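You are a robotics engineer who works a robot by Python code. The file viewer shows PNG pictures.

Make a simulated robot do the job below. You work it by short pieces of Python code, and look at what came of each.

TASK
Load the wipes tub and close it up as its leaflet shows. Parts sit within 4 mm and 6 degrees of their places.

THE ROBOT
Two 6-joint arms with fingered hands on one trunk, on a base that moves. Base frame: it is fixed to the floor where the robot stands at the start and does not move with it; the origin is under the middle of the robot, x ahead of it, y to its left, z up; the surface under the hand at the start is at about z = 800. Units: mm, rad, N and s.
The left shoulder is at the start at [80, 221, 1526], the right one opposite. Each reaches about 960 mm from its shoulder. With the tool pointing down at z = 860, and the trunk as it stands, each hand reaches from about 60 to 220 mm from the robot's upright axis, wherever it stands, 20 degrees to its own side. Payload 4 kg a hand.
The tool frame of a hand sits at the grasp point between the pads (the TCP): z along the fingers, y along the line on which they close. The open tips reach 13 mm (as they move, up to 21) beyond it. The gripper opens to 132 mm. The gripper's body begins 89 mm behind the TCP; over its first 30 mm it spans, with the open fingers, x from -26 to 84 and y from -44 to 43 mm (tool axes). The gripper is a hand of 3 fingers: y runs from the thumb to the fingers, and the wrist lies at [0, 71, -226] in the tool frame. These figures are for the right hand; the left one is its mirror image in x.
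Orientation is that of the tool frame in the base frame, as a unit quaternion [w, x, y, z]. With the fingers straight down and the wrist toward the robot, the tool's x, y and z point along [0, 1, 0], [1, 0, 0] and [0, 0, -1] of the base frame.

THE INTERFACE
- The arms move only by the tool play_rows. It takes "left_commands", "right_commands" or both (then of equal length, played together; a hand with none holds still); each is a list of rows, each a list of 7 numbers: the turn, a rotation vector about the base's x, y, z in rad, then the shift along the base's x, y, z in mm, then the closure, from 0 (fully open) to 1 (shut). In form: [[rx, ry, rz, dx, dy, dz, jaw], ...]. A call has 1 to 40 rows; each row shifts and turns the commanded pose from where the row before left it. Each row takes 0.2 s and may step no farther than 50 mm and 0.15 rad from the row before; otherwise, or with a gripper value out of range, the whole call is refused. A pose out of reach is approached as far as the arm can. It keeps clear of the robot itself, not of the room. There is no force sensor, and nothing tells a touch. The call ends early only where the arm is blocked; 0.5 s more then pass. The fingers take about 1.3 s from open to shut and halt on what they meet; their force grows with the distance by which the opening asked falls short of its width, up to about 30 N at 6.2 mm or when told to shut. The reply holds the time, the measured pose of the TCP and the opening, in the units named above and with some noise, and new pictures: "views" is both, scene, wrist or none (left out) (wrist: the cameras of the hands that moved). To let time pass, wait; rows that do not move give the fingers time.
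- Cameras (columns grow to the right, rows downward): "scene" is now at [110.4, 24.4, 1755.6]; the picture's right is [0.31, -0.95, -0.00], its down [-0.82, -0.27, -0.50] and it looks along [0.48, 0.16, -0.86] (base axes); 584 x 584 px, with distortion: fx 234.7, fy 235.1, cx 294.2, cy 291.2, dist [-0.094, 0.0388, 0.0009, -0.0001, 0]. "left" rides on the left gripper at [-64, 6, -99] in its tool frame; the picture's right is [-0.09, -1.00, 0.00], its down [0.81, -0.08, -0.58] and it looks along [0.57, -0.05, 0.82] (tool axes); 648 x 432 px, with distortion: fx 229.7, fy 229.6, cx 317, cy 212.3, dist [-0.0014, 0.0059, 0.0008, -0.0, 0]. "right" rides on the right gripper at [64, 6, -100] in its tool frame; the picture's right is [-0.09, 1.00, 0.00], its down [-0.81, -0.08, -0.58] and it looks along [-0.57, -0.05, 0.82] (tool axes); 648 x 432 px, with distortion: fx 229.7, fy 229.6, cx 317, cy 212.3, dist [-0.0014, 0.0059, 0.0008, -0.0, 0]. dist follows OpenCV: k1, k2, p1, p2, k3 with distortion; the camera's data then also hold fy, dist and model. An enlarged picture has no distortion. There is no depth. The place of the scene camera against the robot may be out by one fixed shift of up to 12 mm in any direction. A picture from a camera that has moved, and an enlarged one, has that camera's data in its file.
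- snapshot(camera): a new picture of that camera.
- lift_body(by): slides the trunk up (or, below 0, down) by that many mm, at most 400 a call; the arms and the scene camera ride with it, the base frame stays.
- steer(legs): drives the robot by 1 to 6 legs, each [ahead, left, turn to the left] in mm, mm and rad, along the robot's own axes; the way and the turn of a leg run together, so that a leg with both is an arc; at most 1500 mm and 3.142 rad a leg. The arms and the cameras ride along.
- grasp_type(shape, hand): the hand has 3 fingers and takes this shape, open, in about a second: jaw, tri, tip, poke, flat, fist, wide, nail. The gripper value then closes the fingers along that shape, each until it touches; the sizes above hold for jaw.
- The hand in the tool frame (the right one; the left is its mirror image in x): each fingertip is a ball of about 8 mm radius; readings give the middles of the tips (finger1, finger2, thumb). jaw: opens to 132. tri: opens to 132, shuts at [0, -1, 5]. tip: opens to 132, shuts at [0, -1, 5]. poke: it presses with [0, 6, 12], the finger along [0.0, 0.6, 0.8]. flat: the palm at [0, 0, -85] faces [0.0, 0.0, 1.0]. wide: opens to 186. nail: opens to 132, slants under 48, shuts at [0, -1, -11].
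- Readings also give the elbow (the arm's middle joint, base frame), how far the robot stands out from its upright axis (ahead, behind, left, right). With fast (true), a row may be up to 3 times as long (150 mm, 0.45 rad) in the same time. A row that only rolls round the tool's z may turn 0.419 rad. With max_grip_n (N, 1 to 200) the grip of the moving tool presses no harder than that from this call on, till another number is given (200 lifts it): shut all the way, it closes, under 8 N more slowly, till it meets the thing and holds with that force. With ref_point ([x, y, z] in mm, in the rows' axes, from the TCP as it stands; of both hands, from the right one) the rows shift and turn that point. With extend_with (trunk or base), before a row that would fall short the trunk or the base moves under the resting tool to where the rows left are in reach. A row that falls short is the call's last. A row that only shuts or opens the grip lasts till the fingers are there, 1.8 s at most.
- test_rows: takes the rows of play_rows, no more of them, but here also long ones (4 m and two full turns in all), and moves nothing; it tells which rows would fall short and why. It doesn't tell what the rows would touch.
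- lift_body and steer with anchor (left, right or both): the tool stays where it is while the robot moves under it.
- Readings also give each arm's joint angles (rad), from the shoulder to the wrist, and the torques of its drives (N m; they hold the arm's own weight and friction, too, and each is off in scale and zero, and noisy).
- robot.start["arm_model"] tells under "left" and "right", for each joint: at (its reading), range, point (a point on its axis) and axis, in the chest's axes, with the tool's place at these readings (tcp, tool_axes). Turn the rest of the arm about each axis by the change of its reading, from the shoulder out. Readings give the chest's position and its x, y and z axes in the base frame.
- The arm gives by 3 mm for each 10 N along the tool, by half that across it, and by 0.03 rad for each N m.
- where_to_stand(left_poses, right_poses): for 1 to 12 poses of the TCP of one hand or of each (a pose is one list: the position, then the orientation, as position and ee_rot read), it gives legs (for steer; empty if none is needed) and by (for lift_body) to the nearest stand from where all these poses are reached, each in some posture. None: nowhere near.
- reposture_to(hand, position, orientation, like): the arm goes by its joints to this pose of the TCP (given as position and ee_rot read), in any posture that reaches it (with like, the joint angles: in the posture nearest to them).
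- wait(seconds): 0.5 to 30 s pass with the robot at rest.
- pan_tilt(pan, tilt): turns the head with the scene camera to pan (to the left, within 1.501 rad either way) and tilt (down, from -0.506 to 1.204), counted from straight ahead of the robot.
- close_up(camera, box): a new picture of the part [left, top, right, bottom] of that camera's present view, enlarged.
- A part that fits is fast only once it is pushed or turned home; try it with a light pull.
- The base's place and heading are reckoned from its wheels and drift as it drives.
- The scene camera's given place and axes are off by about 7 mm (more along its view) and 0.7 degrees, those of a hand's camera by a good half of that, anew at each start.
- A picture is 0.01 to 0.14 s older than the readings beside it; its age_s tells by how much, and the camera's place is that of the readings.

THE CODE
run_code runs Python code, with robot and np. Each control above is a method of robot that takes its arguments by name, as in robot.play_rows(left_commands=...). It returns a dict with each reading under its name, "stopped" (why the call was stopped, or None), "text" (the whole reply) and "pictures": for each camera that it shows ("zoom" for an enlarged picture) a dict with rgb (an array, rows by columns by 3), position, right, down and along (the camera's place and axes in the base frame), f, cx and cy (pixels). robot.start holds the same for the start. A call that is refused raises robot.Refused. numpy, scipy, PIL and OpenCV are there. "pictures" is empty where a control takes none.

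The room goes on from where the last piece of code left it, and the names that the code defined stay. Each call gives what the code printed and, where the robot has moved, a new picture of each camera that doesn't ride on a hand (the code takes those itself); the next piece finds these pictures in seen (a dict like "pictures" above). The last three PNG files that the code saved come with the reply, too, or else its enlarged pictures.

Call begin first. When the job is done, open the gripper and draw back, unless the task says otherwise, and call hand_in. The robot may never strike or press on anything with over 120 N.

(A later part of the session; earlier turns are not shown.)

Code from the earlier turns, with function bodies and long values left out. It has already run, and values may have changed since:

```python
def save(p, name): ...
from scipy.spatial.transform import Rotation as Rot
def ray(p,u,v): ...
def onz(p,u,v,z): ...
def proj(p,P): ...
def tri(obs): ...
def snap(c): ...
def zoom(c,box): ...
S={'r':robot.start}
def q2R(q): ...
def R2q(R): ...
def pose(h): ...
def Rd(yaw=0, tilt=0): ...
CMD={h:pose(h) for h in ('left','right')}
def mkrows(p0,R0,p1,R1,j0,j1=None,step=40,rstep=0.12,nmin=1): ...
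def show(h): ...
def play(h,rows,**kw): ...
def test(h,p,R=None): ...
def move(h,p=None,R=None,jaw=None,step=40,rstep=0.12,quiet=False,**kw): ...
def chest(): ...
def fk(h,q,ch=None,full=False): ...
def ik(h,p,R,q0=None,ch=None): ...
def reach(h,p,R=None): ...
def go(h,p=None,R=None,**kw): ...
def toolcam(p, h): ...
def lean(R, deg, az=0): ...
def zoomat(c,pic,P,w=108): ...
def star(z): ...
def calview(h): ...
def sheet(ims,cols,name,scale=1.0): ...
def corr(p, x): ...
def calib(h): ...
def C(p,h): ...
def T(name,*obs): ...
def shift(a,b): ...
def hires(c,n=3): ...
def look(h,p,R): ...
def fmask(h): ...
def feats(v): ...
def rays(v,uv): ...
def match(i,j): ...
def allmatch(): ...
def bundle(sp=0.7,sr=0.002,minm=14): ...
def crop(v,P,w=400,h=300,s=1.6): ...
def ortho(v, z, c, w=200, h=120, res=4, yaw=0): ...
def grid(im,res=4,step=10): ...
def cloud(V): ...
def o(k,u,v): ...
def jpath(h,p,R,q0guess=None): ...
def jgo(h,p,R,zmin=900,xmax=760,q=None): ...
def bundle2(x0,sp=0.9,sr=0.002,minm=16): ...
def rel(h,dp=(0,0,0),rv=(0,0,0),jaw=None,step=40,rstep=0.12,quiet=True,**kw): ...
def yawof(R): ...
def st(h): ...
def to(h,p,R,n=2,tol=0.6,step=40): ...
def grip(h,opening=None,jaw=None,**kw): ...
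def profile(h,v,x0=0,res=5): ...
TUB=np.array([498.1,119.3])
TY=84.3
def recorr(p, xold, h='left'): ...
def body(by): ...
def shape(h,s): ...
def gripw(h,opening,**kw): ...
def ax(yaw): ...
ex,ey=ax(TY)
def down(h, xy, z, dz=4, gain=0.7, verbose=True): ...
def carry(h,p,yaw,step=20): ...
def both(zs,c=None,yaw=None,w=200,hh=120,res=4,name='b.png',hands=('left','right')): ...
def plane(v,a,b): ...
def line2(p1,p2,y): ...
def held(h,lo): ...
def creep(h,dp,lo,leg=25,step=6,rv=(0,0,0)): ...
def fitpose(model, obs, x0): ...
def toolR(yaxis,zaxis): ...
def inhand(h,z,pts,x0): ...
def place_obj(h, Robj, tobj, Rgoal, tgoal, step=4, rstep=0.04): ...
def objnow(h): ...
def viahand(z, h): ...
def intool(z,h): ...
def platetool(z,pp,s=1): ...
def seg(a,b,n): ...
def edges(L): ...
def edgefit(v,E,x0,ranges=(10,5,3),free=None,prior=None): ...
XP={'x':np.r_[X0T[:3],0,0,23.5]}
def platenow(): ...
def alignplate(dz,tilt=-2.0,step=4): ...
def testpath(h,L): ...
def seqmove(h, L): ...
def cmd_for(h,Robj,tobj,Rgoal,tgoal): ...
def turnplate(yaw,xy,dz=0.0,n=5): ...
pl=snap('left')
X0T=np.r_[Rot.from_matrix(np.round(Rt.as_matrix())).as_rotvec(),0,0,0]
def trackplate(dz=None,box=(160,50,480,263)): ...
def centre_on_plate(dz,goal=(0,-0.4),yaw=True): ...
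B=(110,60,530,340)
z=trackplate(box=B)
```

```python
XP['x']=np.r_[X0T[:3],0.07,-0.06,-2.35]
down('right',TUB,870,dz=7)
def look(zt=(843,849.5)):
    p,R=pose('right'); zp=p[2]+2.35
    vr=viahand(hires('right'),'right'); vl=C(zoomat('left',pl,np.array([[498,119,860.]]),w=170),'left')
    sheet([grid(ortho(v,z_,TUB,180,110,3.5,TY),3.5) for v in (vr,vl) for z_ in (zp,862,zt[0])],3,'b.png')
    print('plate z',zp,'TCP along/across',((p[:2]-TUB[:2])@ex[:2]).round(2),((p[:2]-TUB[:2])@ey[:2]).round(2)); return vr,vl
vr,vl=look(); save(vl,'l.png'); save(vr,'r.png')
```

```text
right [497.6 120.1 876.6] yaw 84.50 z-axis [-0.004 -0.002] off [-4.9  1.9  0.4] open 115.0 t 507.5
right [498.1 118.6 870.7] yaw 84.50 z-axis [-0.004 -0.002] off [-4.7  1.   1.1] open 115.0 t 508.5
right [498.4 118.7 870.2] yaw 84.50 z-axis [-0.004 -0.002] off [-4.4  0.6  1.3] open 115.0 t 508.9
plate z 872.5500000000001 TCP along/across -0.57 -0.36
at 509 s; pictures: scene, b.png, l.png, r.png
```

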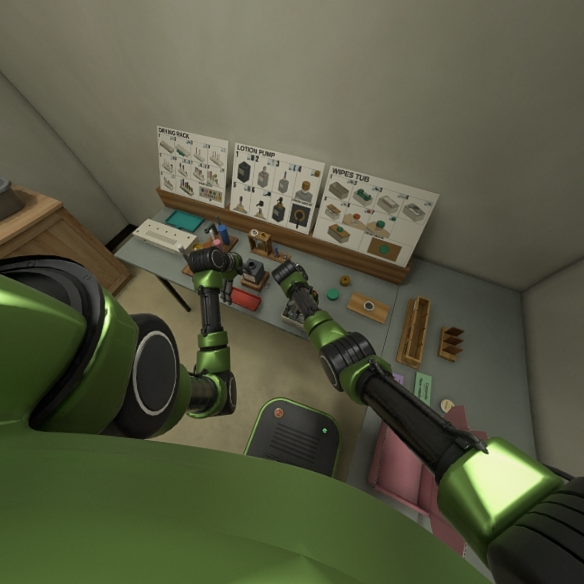

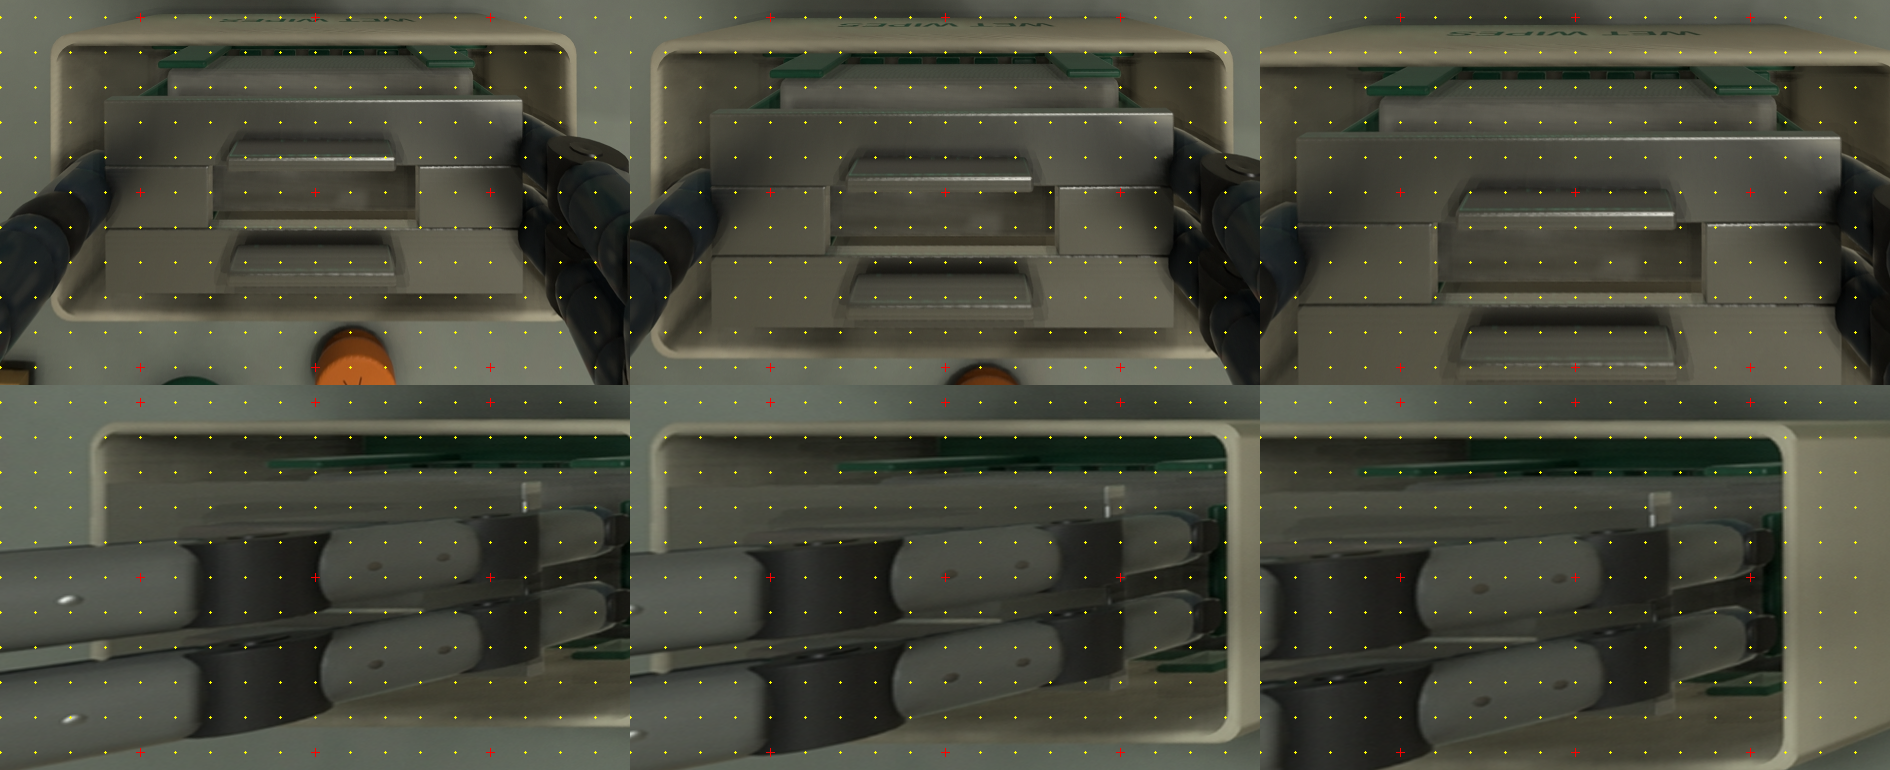

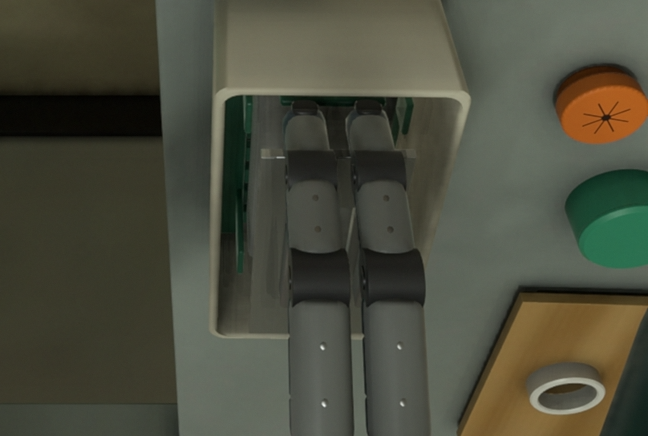

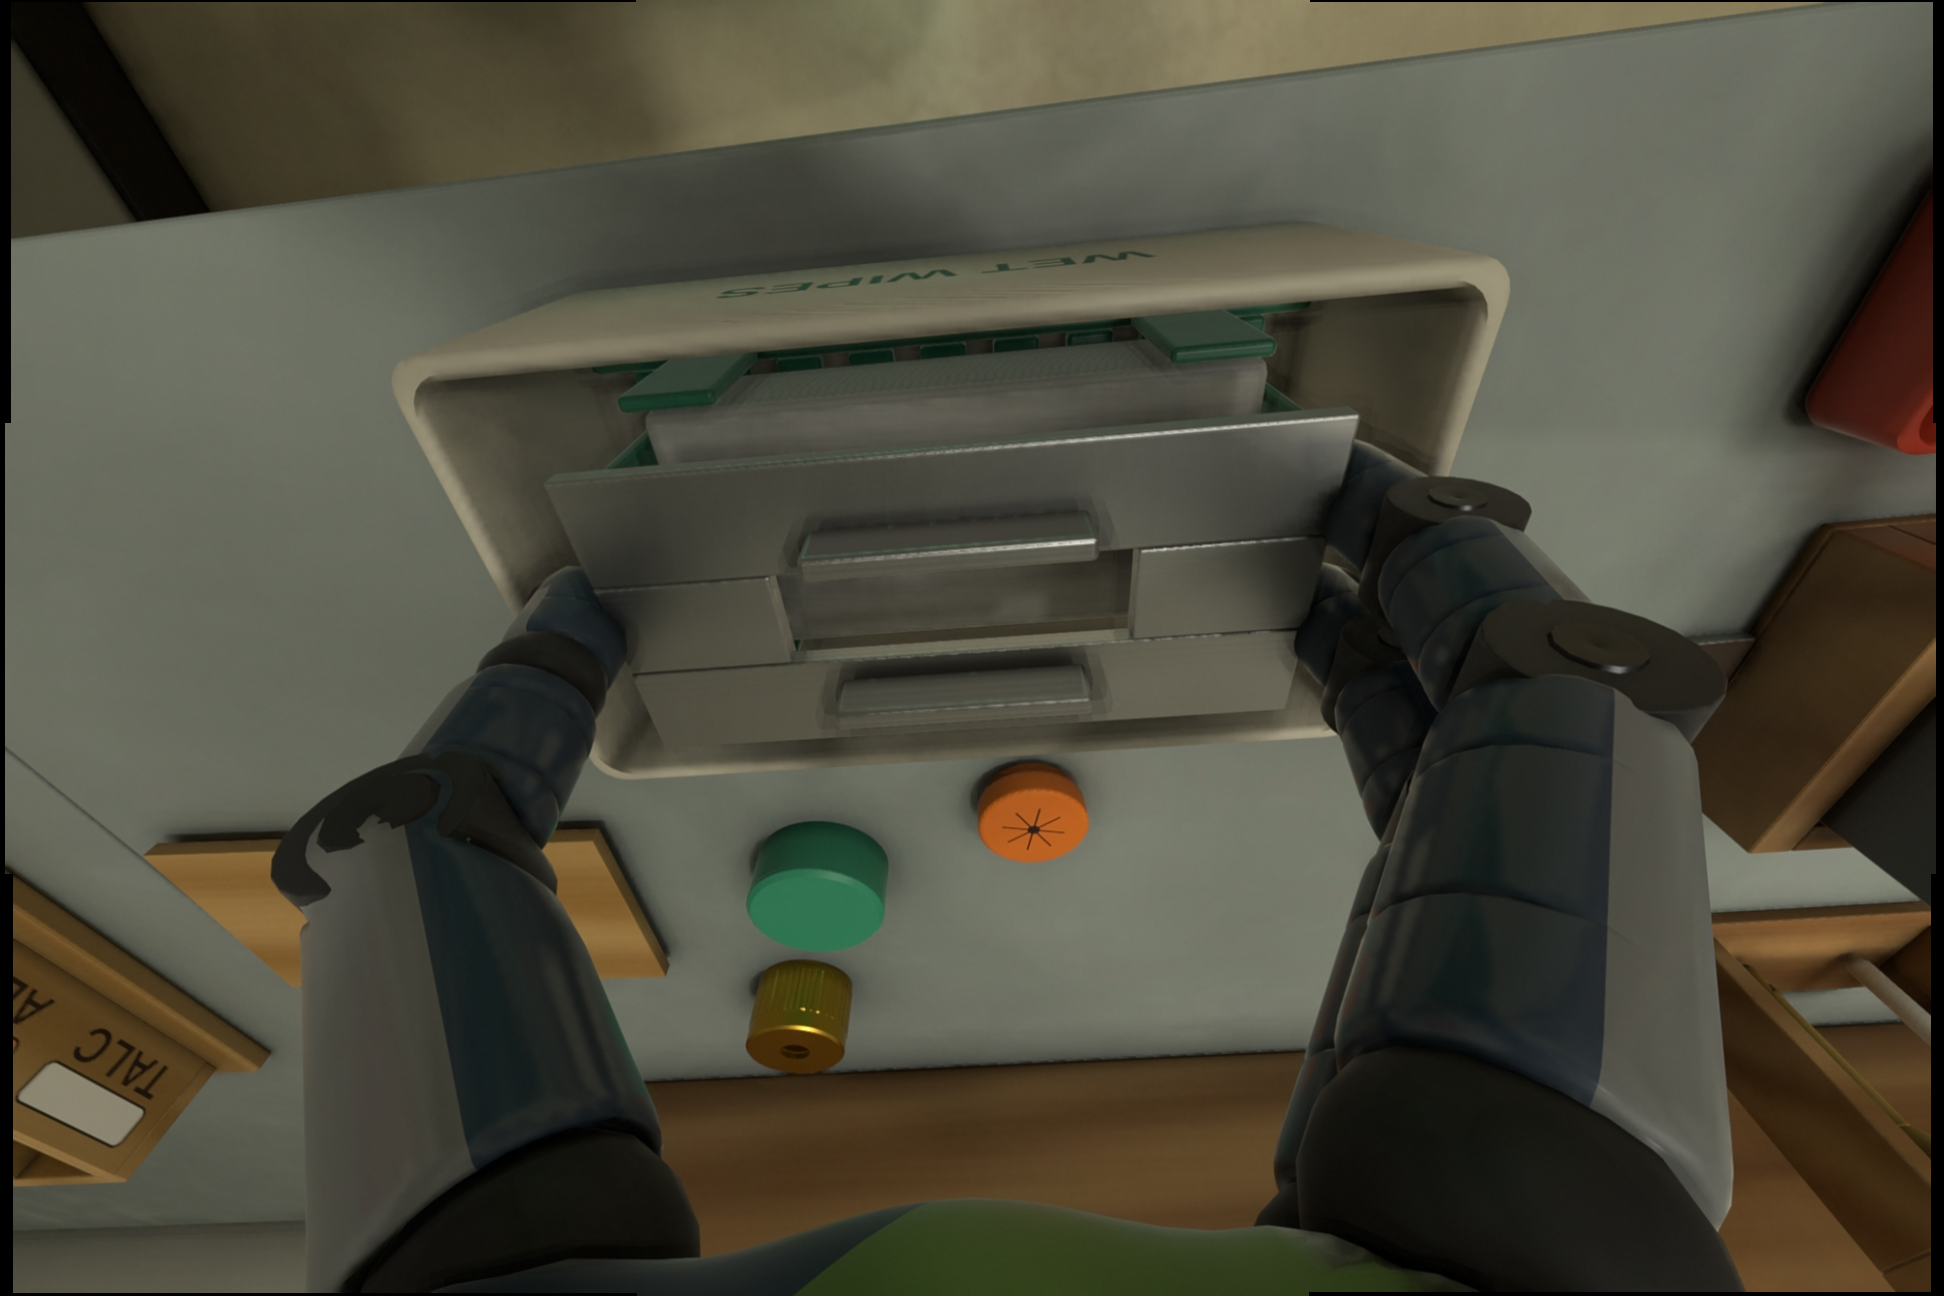

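```python
tg=np.array(TUB[:2])+(-0.8)*ex[:2]+(-0.8)*ey[:2]
down('right',tg,864.5,dz=3)
vr,vl=look(); save(vl,'l.png')
```

```text
right [497.  119.6 866.4] yaw 84.50 z-axis [-0.004 -0.002] off [-6.1  1.7  0.5] open 115.0 t 509.8
right [499.2 119.2 865.3] yaw 84.50 z-axis [-0.004 -0.002] off [-5.2  2.1  1.3] open 115.0 t 510.5
right [498.8 118.3 863.7] yaw 84.50 z-axis [-0.002 -0.004] off [-5.3  1.8  0.5] open 115.0 t 511.2
plate z 866.0500000000001 TCP along/across -0.93 -0.8
at 511 s; pictures: scene, b.png, l.png
```

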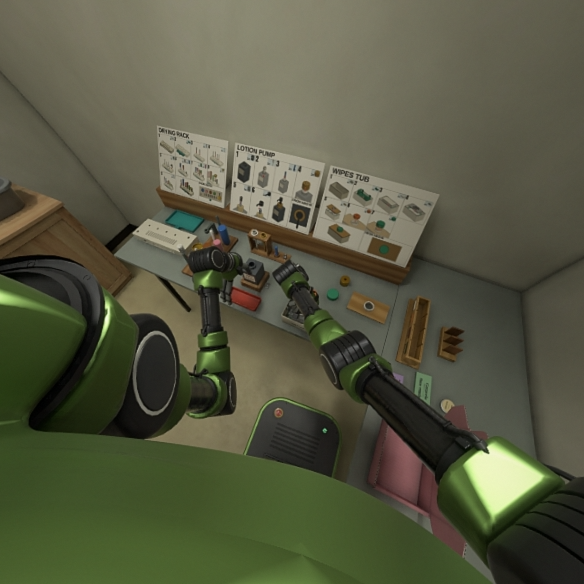

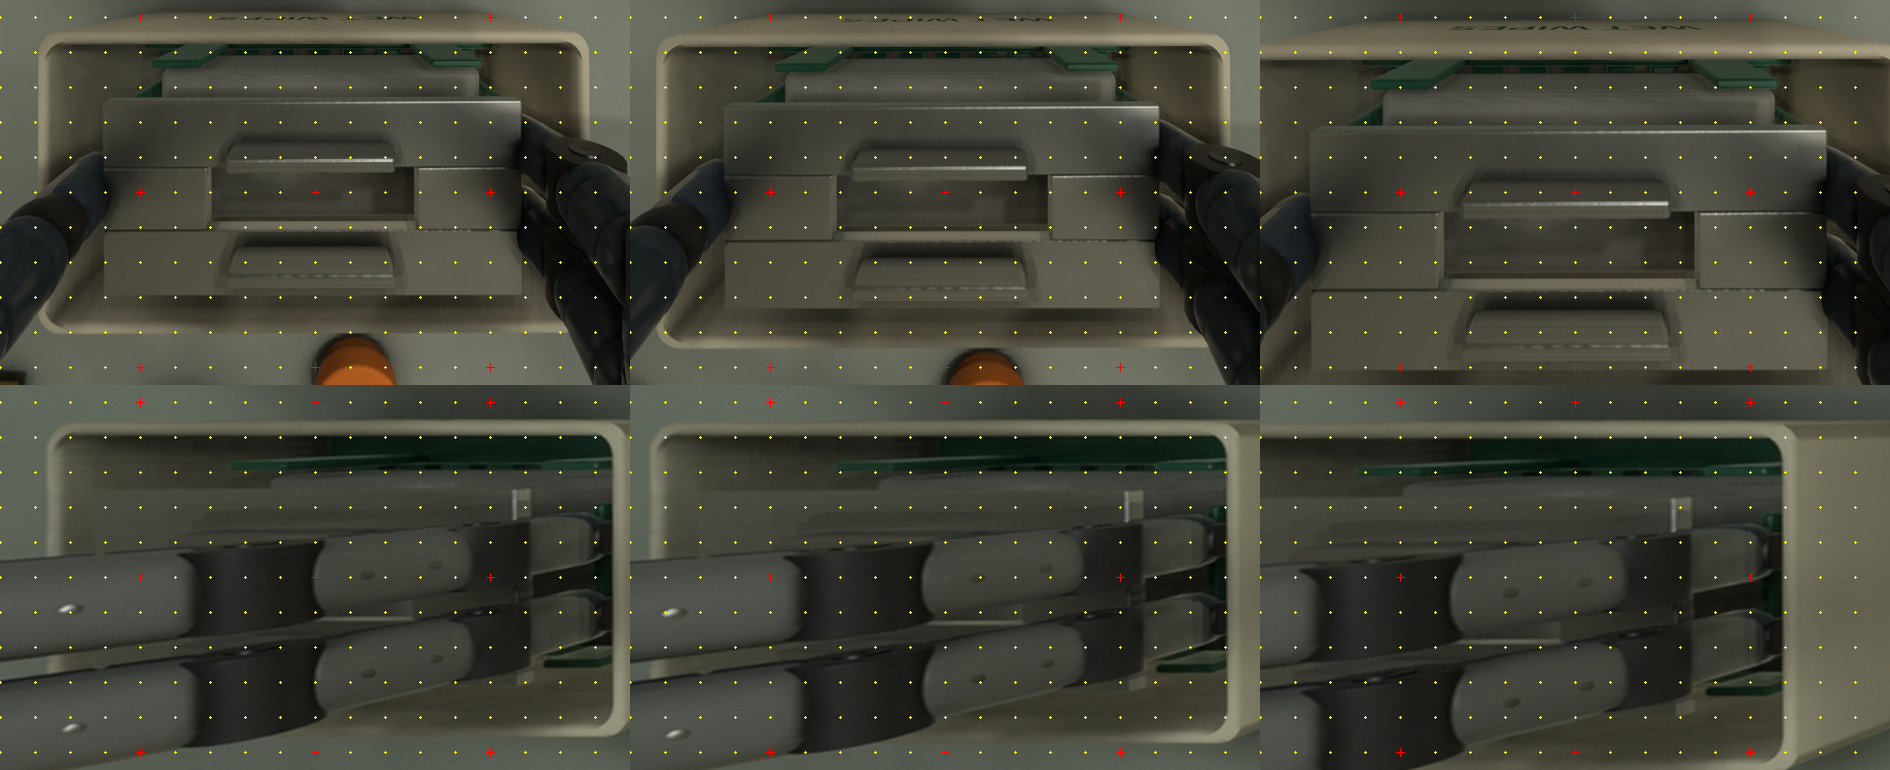

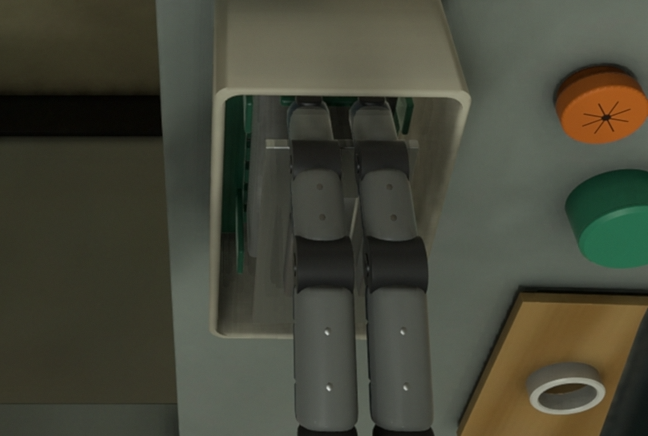

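```python
rel('right',1.6*ey+[0,0,-0.7],step=1); st('right')
def look2():
    p,R=pose('right'); zp=p[2]+2.35
    vl=C(zoomat('left',pl,np.array([np.r_[TUB[:2],860]+45*ex]),w=110),'left')
    vr=viahand(zoom('right',[120,60,520,327]),'right')
    c=np.array(TUB[:2])+55*ex[:2]
    sheet([grid(ortho(vl,z_,c,70,100,7,TY),7,5) for z_ in (zp,862,843)],3,'b.png')
    sheet([grid(ortho(vr,z_,np.array(TUB[:2])+28*ey[:2],180,44,7,TY),7,5) for z_ in (zp,862,843)],1,'c.png')
    print(zp); return vl,vr
vl,vr=look2()
```

```text
right [497.9 118.1 865.3] yaw 84.38 z-axis [-0.002 -0.004] off [-4.6  1.4  2.8] open 115.3 t 511.9
867.65
at 512 s; pictures: scene, b.png, c.png
```

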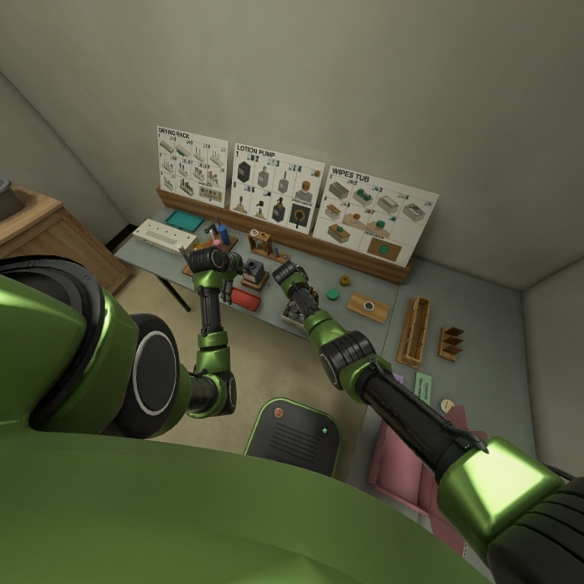

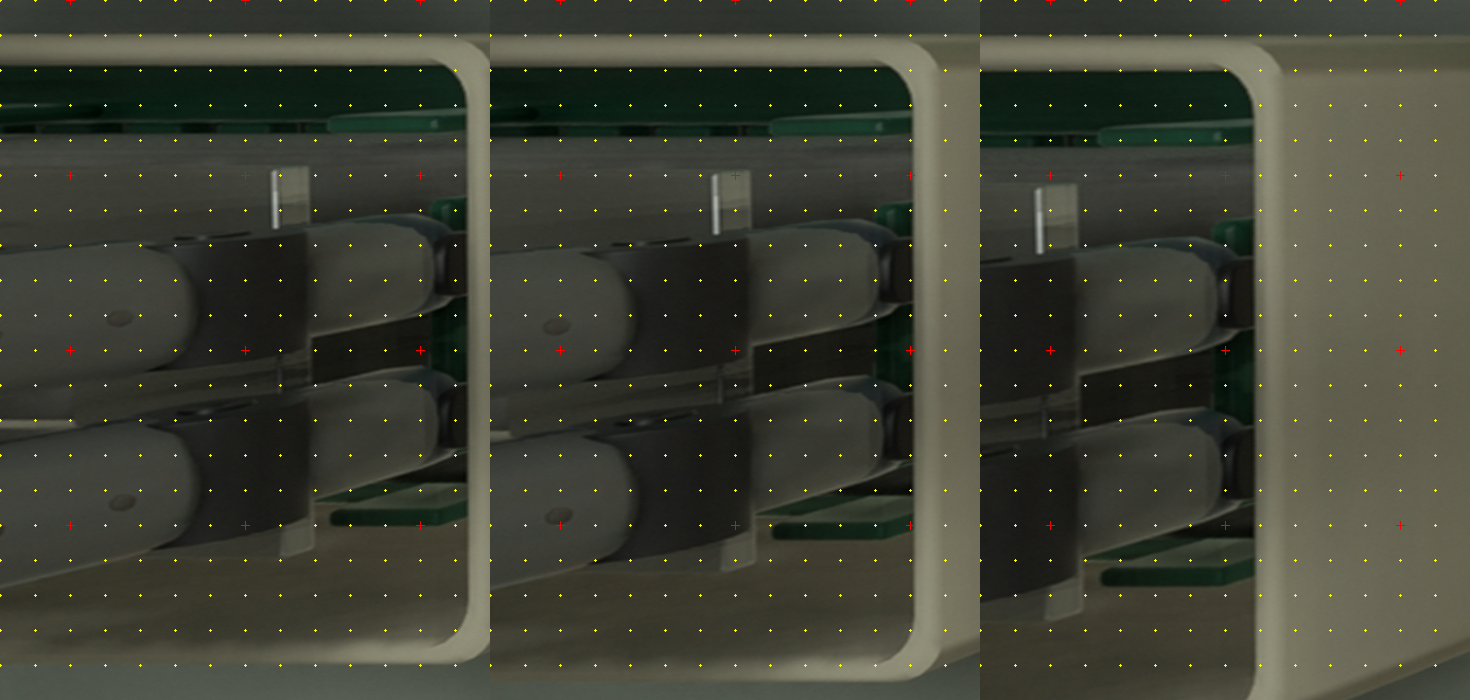

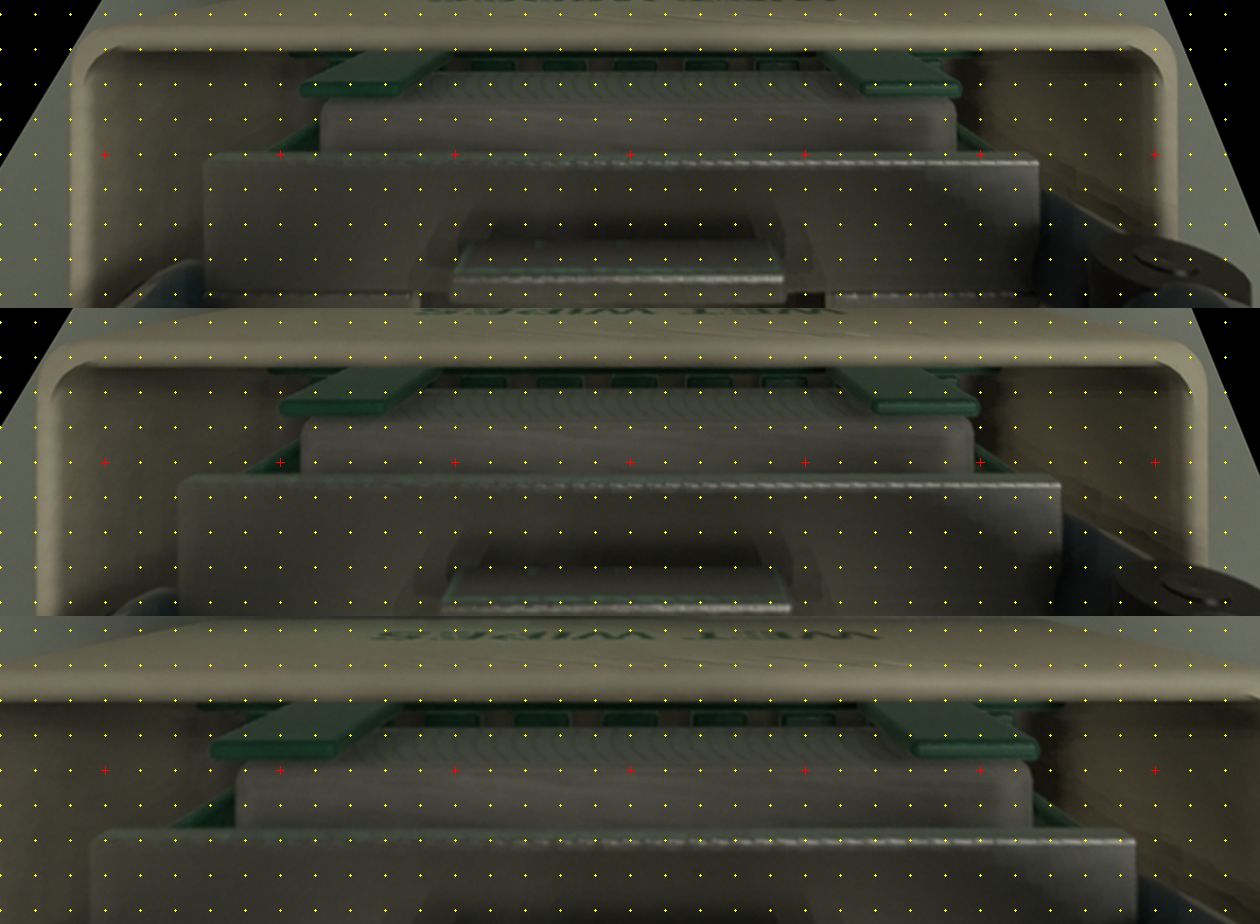

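```python
rel('right',1.1*ey+0.3*ex+[0,0,-0.8],step=1); st('right')
vl,vr=look2()
```

```text
right [496.6 118.9 863.8] yaw 84.38 z-axis [-0.002 -0.002] off [-4.9  1.8  2.1] open 115.3 t 512.6
866.15
at 513 s; pictures: scene, b.png, c.png
```

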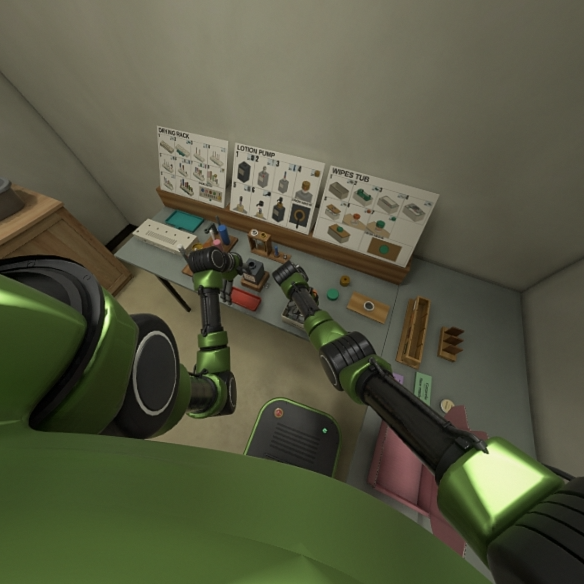

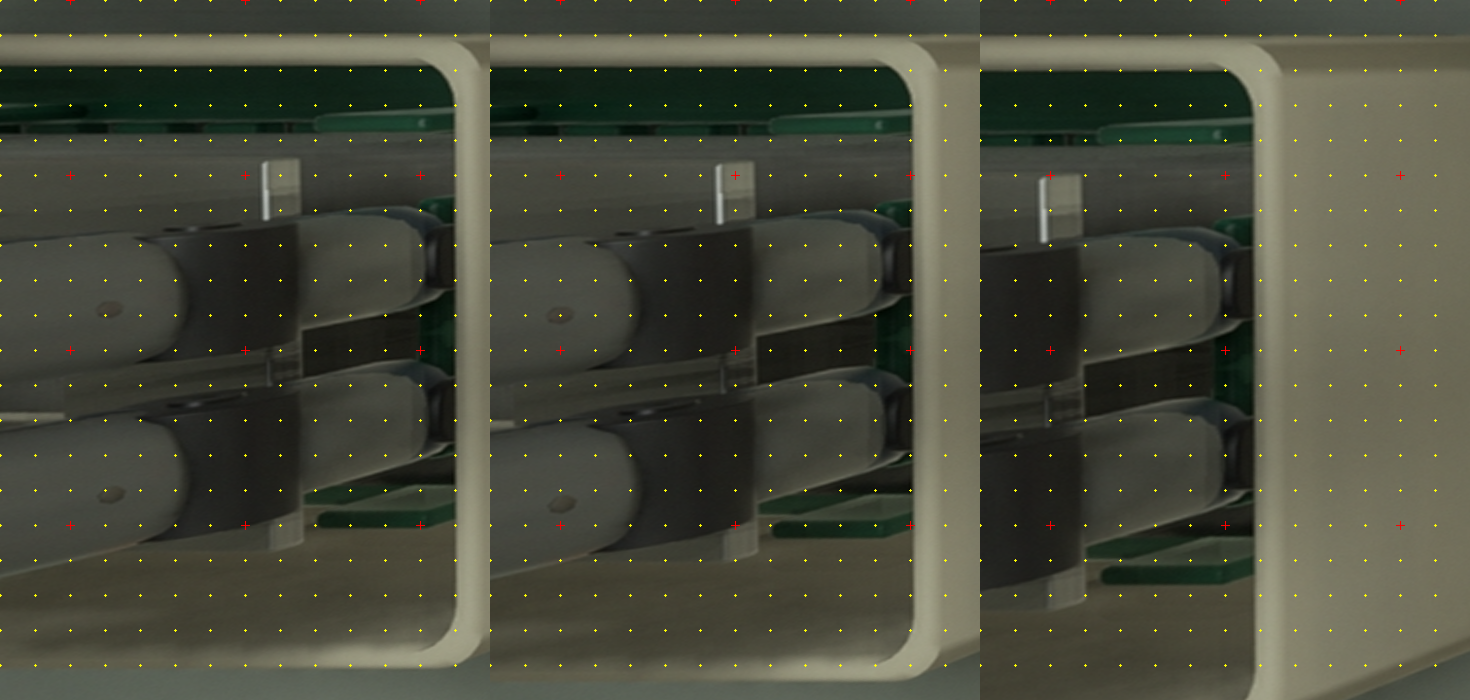

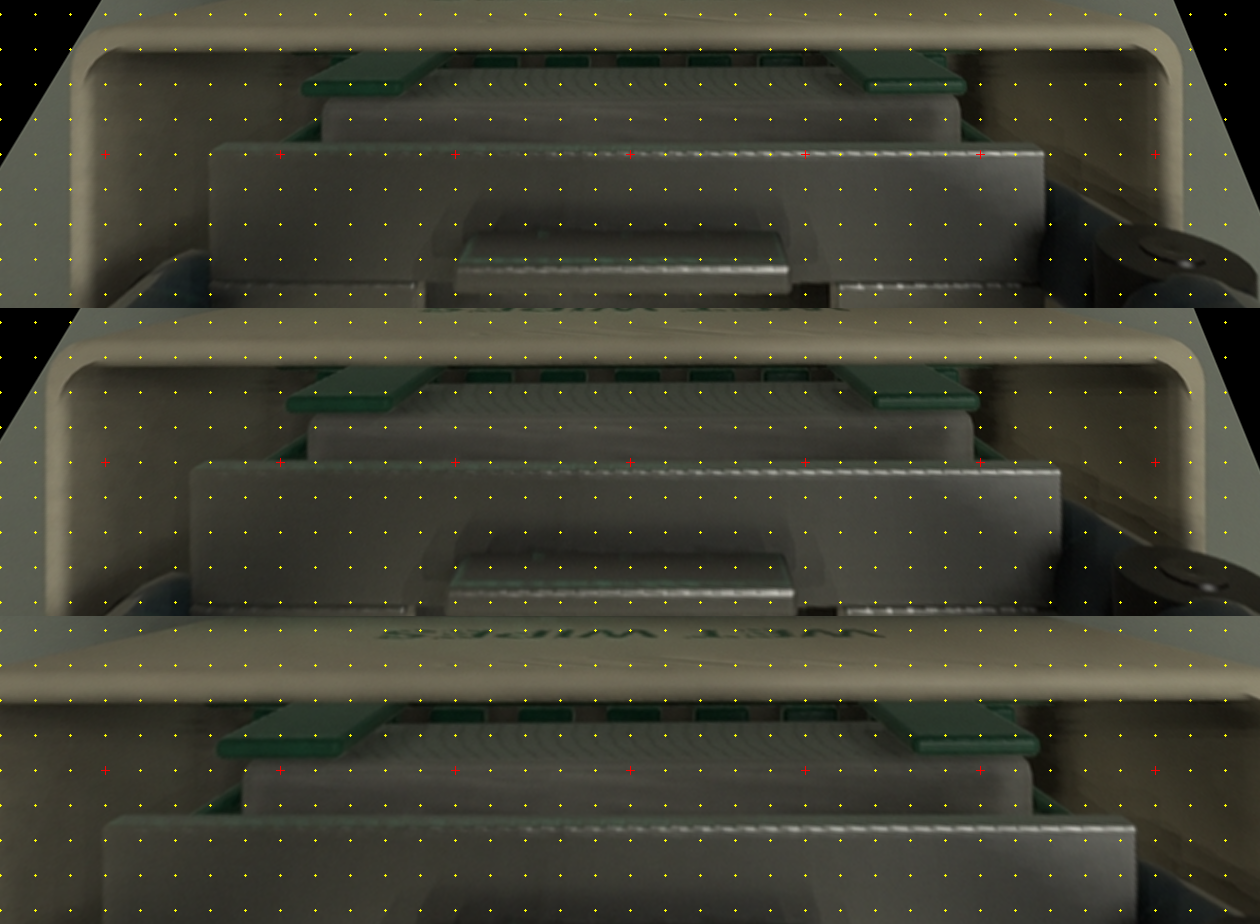

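```python
grip('right',125.5)
r=robot.wait(seconds=0.5); S['r']=r; st('right')
save(hires('right'),'r.png'); save(zoomat('left',pl,np.array([[498,119,850.]]),w=170),'l.png')
```

```text
jaw 0.048 open 124.8 [[12.0, 71.3, 4.4], [-12.3, 70.7, 5.0], [-0.1, -70.8, 3.4]]
right [495.5 119.6 862.9] yaw 84.38 z-axis [-0.002 -0.004] off [-6.   2.5  1.2] open 125.2 t 514.5
at 515 s; pictures: scene, r.png, l.png
```

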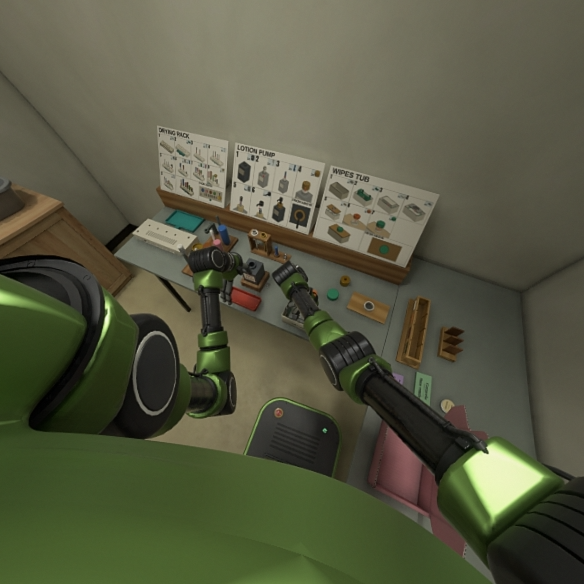

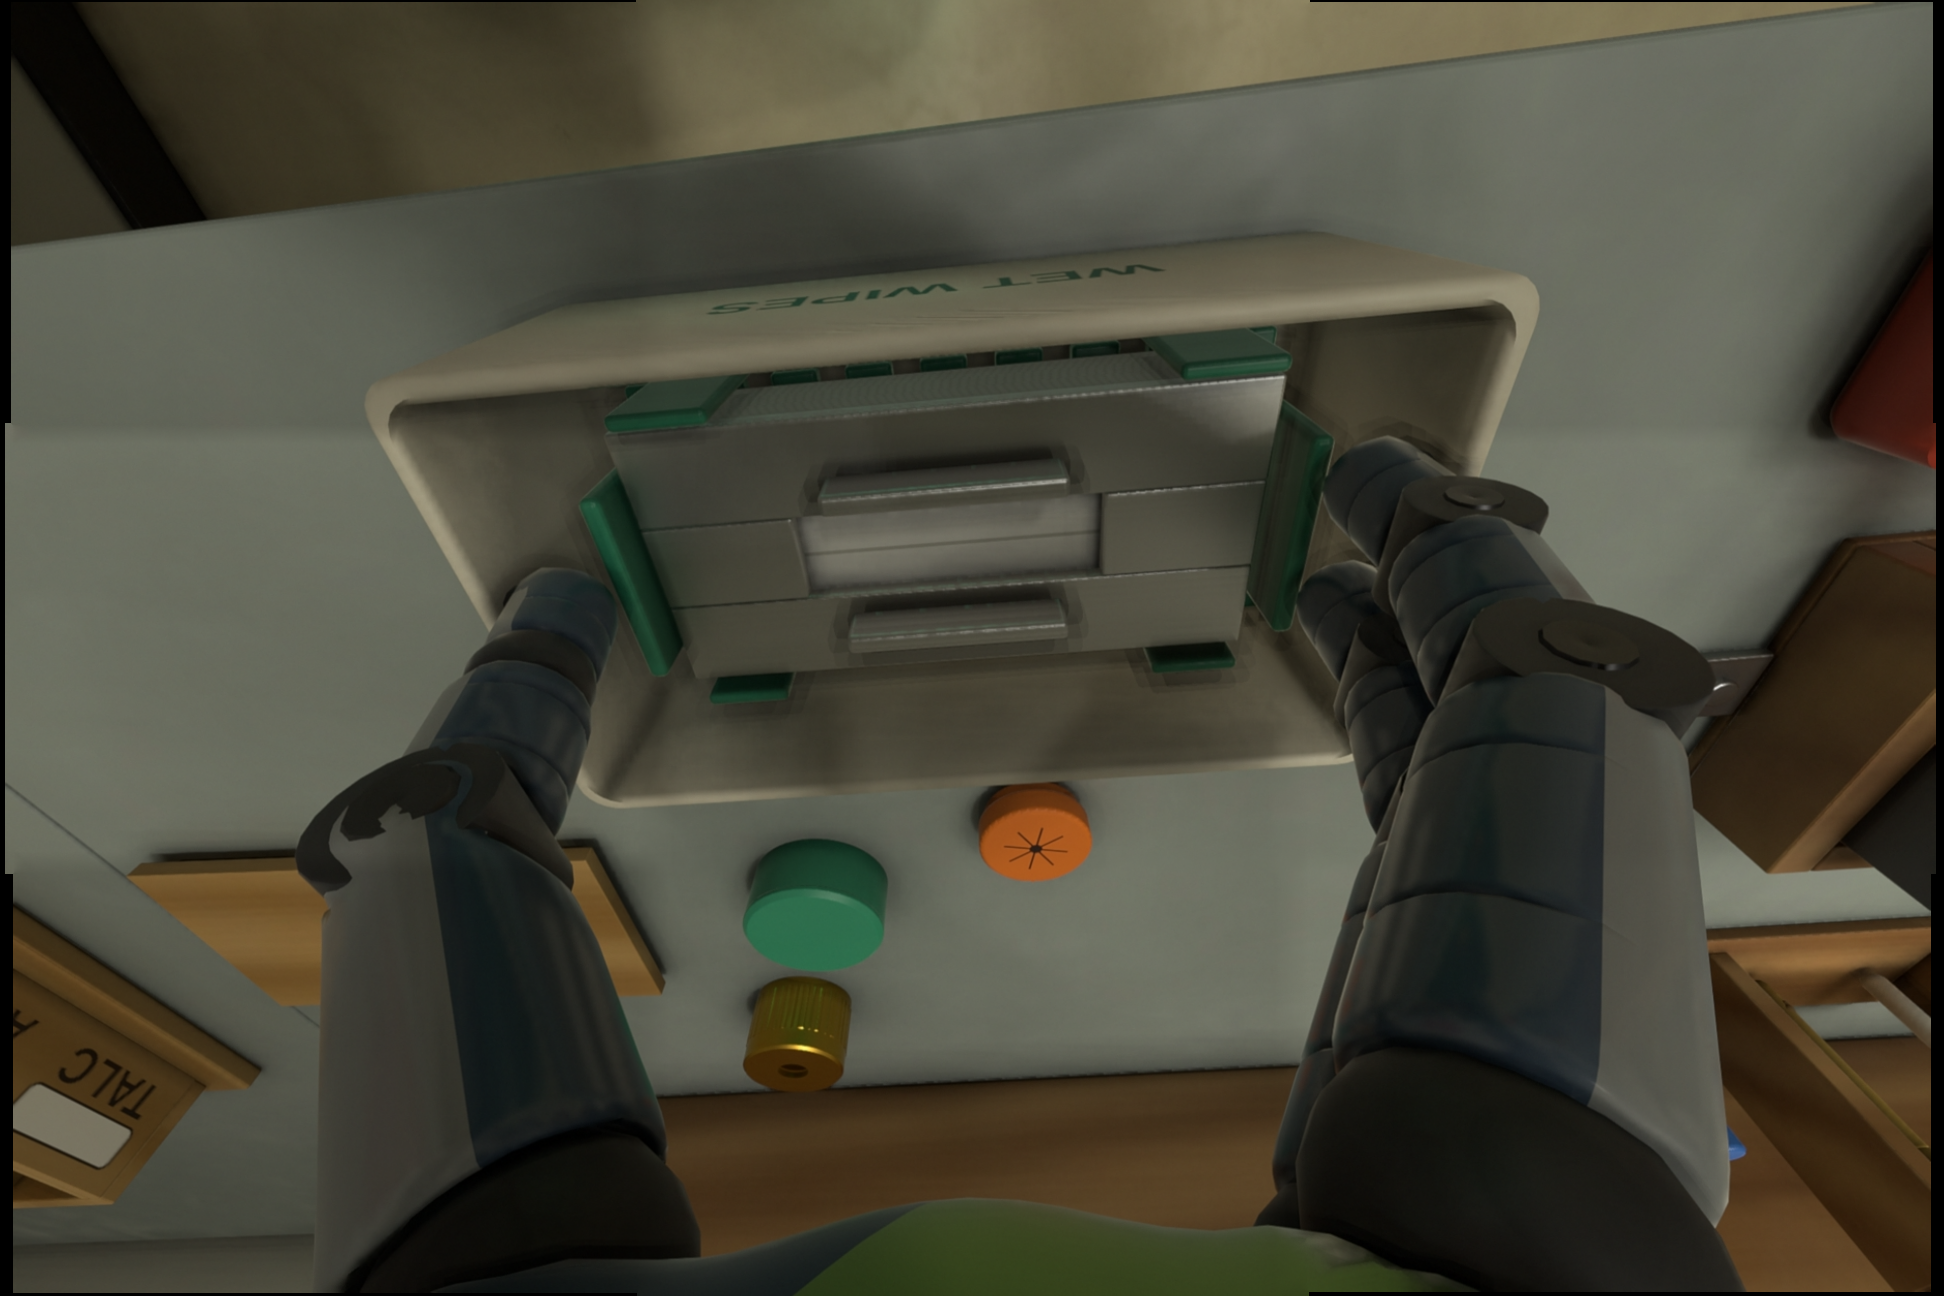

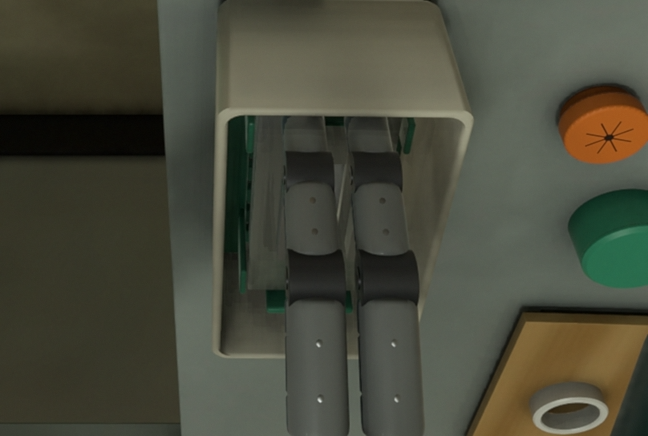

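```python
v1=viahand(hires('right'),'right')
rel('right',[0,0,12],step=4); rel('right',[0,0,16],step=8); st('right')
v2=viahand(hires('right'),'right')
go('right',[560,-20,905],Rd(120)); st('right')
v3=viahand(hires('right'),'right')
vl=C(zoomat('left',pl,np.array([[498,119,850.]]),w=170),'left')
sheet([grid(ortho(v,z_,TUB,180,110,4,TY),4) for v in (v1,v2,v3,vl) for z_ in (838.8,862)],2,'b.png')
```

```text
right [496.8 119.4 890.4] yaw 84.50 z-axis [-0.002 -0.006] off [-4.7  2.3  0.7] open 125.2 t 516.8
right pos [554.8 -17.1 908.6] err [-5.2  2.9  3.6] rerr [-0.1  0.3 -0.2] open 125.2 t 518.6 stopped None
right [554.8 -17.1 908.6] yaw 119.80 z-axis [-0.006 -0.002] off [-5.2  2.9  3.6] open 125.2 t 518.6
at 519 s; pictures: scene, b.png
```

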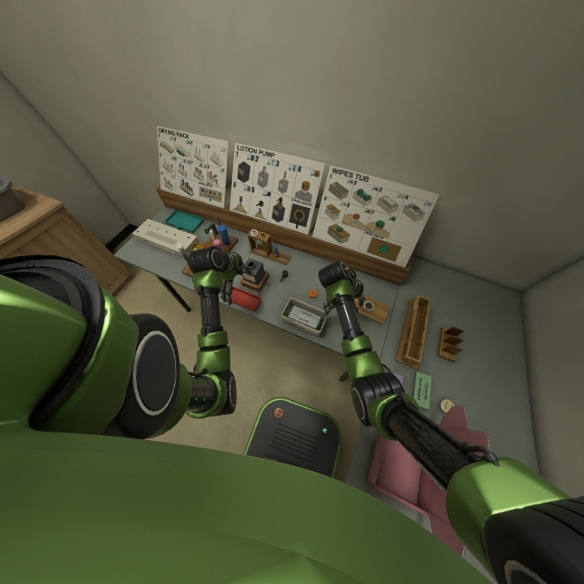

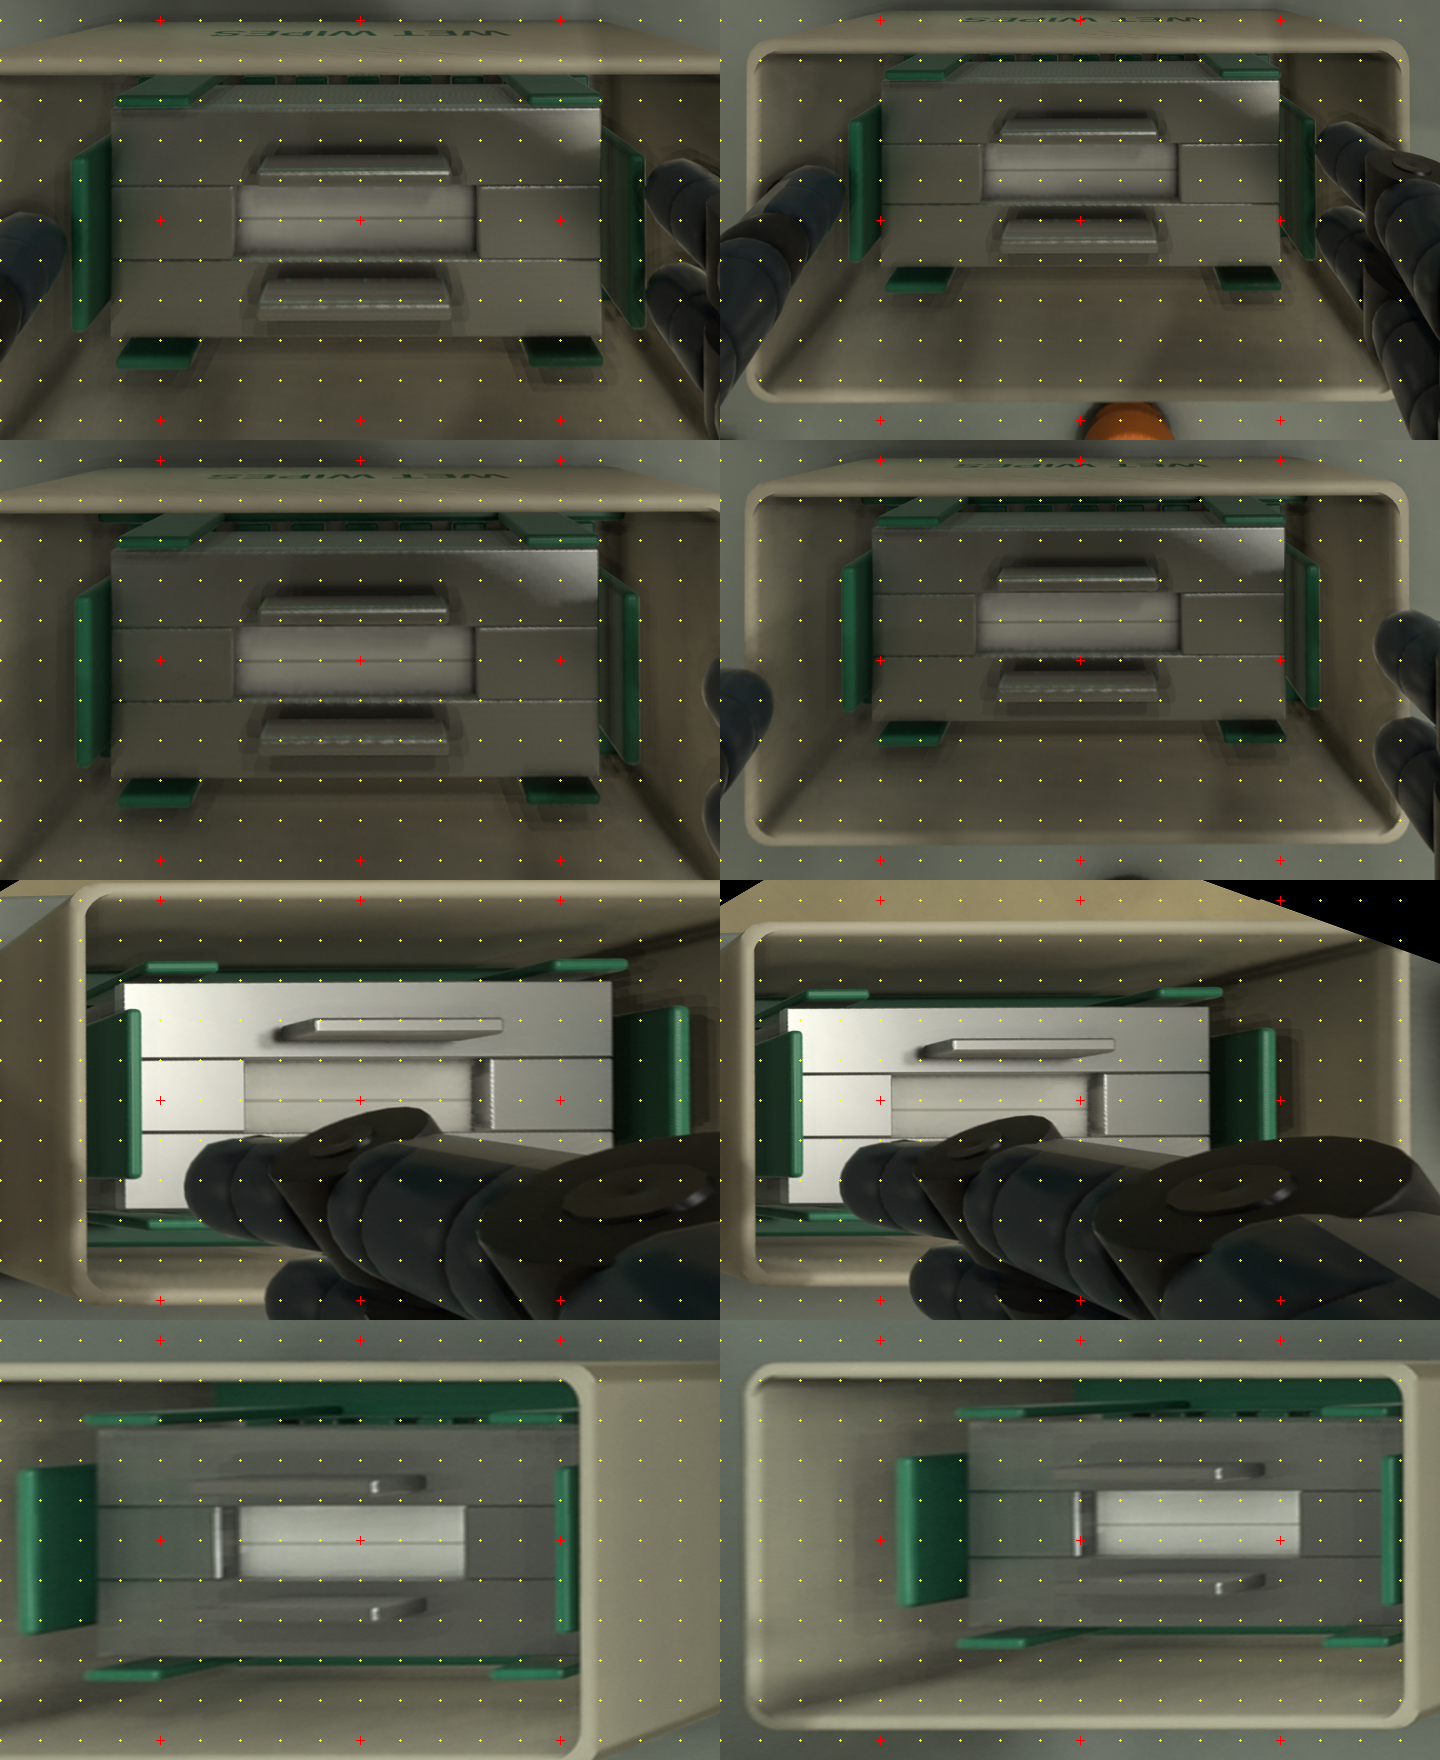

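```python
PLATE_VIEWS=(v1,v2,v3,vl)
go('right',[648,-124,870],Rd(172.5),jaw=1-108/131.8)
body(-60)
pl=snap('left')
vr=viahand(hires('right'),'right'); vl=C(zoomat('left',pl,np.array([[640,-123,810.]]),w=110),'left')
LID=np.array([643.5,-124.0]); LY=82.5
sheet([grid(ortho(v,z_,LID,200,120,4,LY),4) for v in (vr,vl) for z_ in (811.0,819)],2,'b.png'); save(vr,'r.png'); save(vl,'l.png')
```

```text
right pos [ 642.1 -121.3  871. ] err [-5.9  2.7  1. ] rerr [ 0.1 -0.4 -0. ] open 110.4 t 520.8 stopped None
None [3.7, 0.4, 1412.5]
left [473.2 372.  976.4] yaw 170.02 z-axis [0.002 0.001] off [-6.8  0.   1.4] open 126.1 t 522.3
right [ 641.8 -121.1  870.9] yaw 172.46 z-axis [ 0.006 -0.   ] off [-6.2  2.9  0.9] open 110.4 t 522.3
at 522 s; pictures: scene, b.png, r.png, l.png
```

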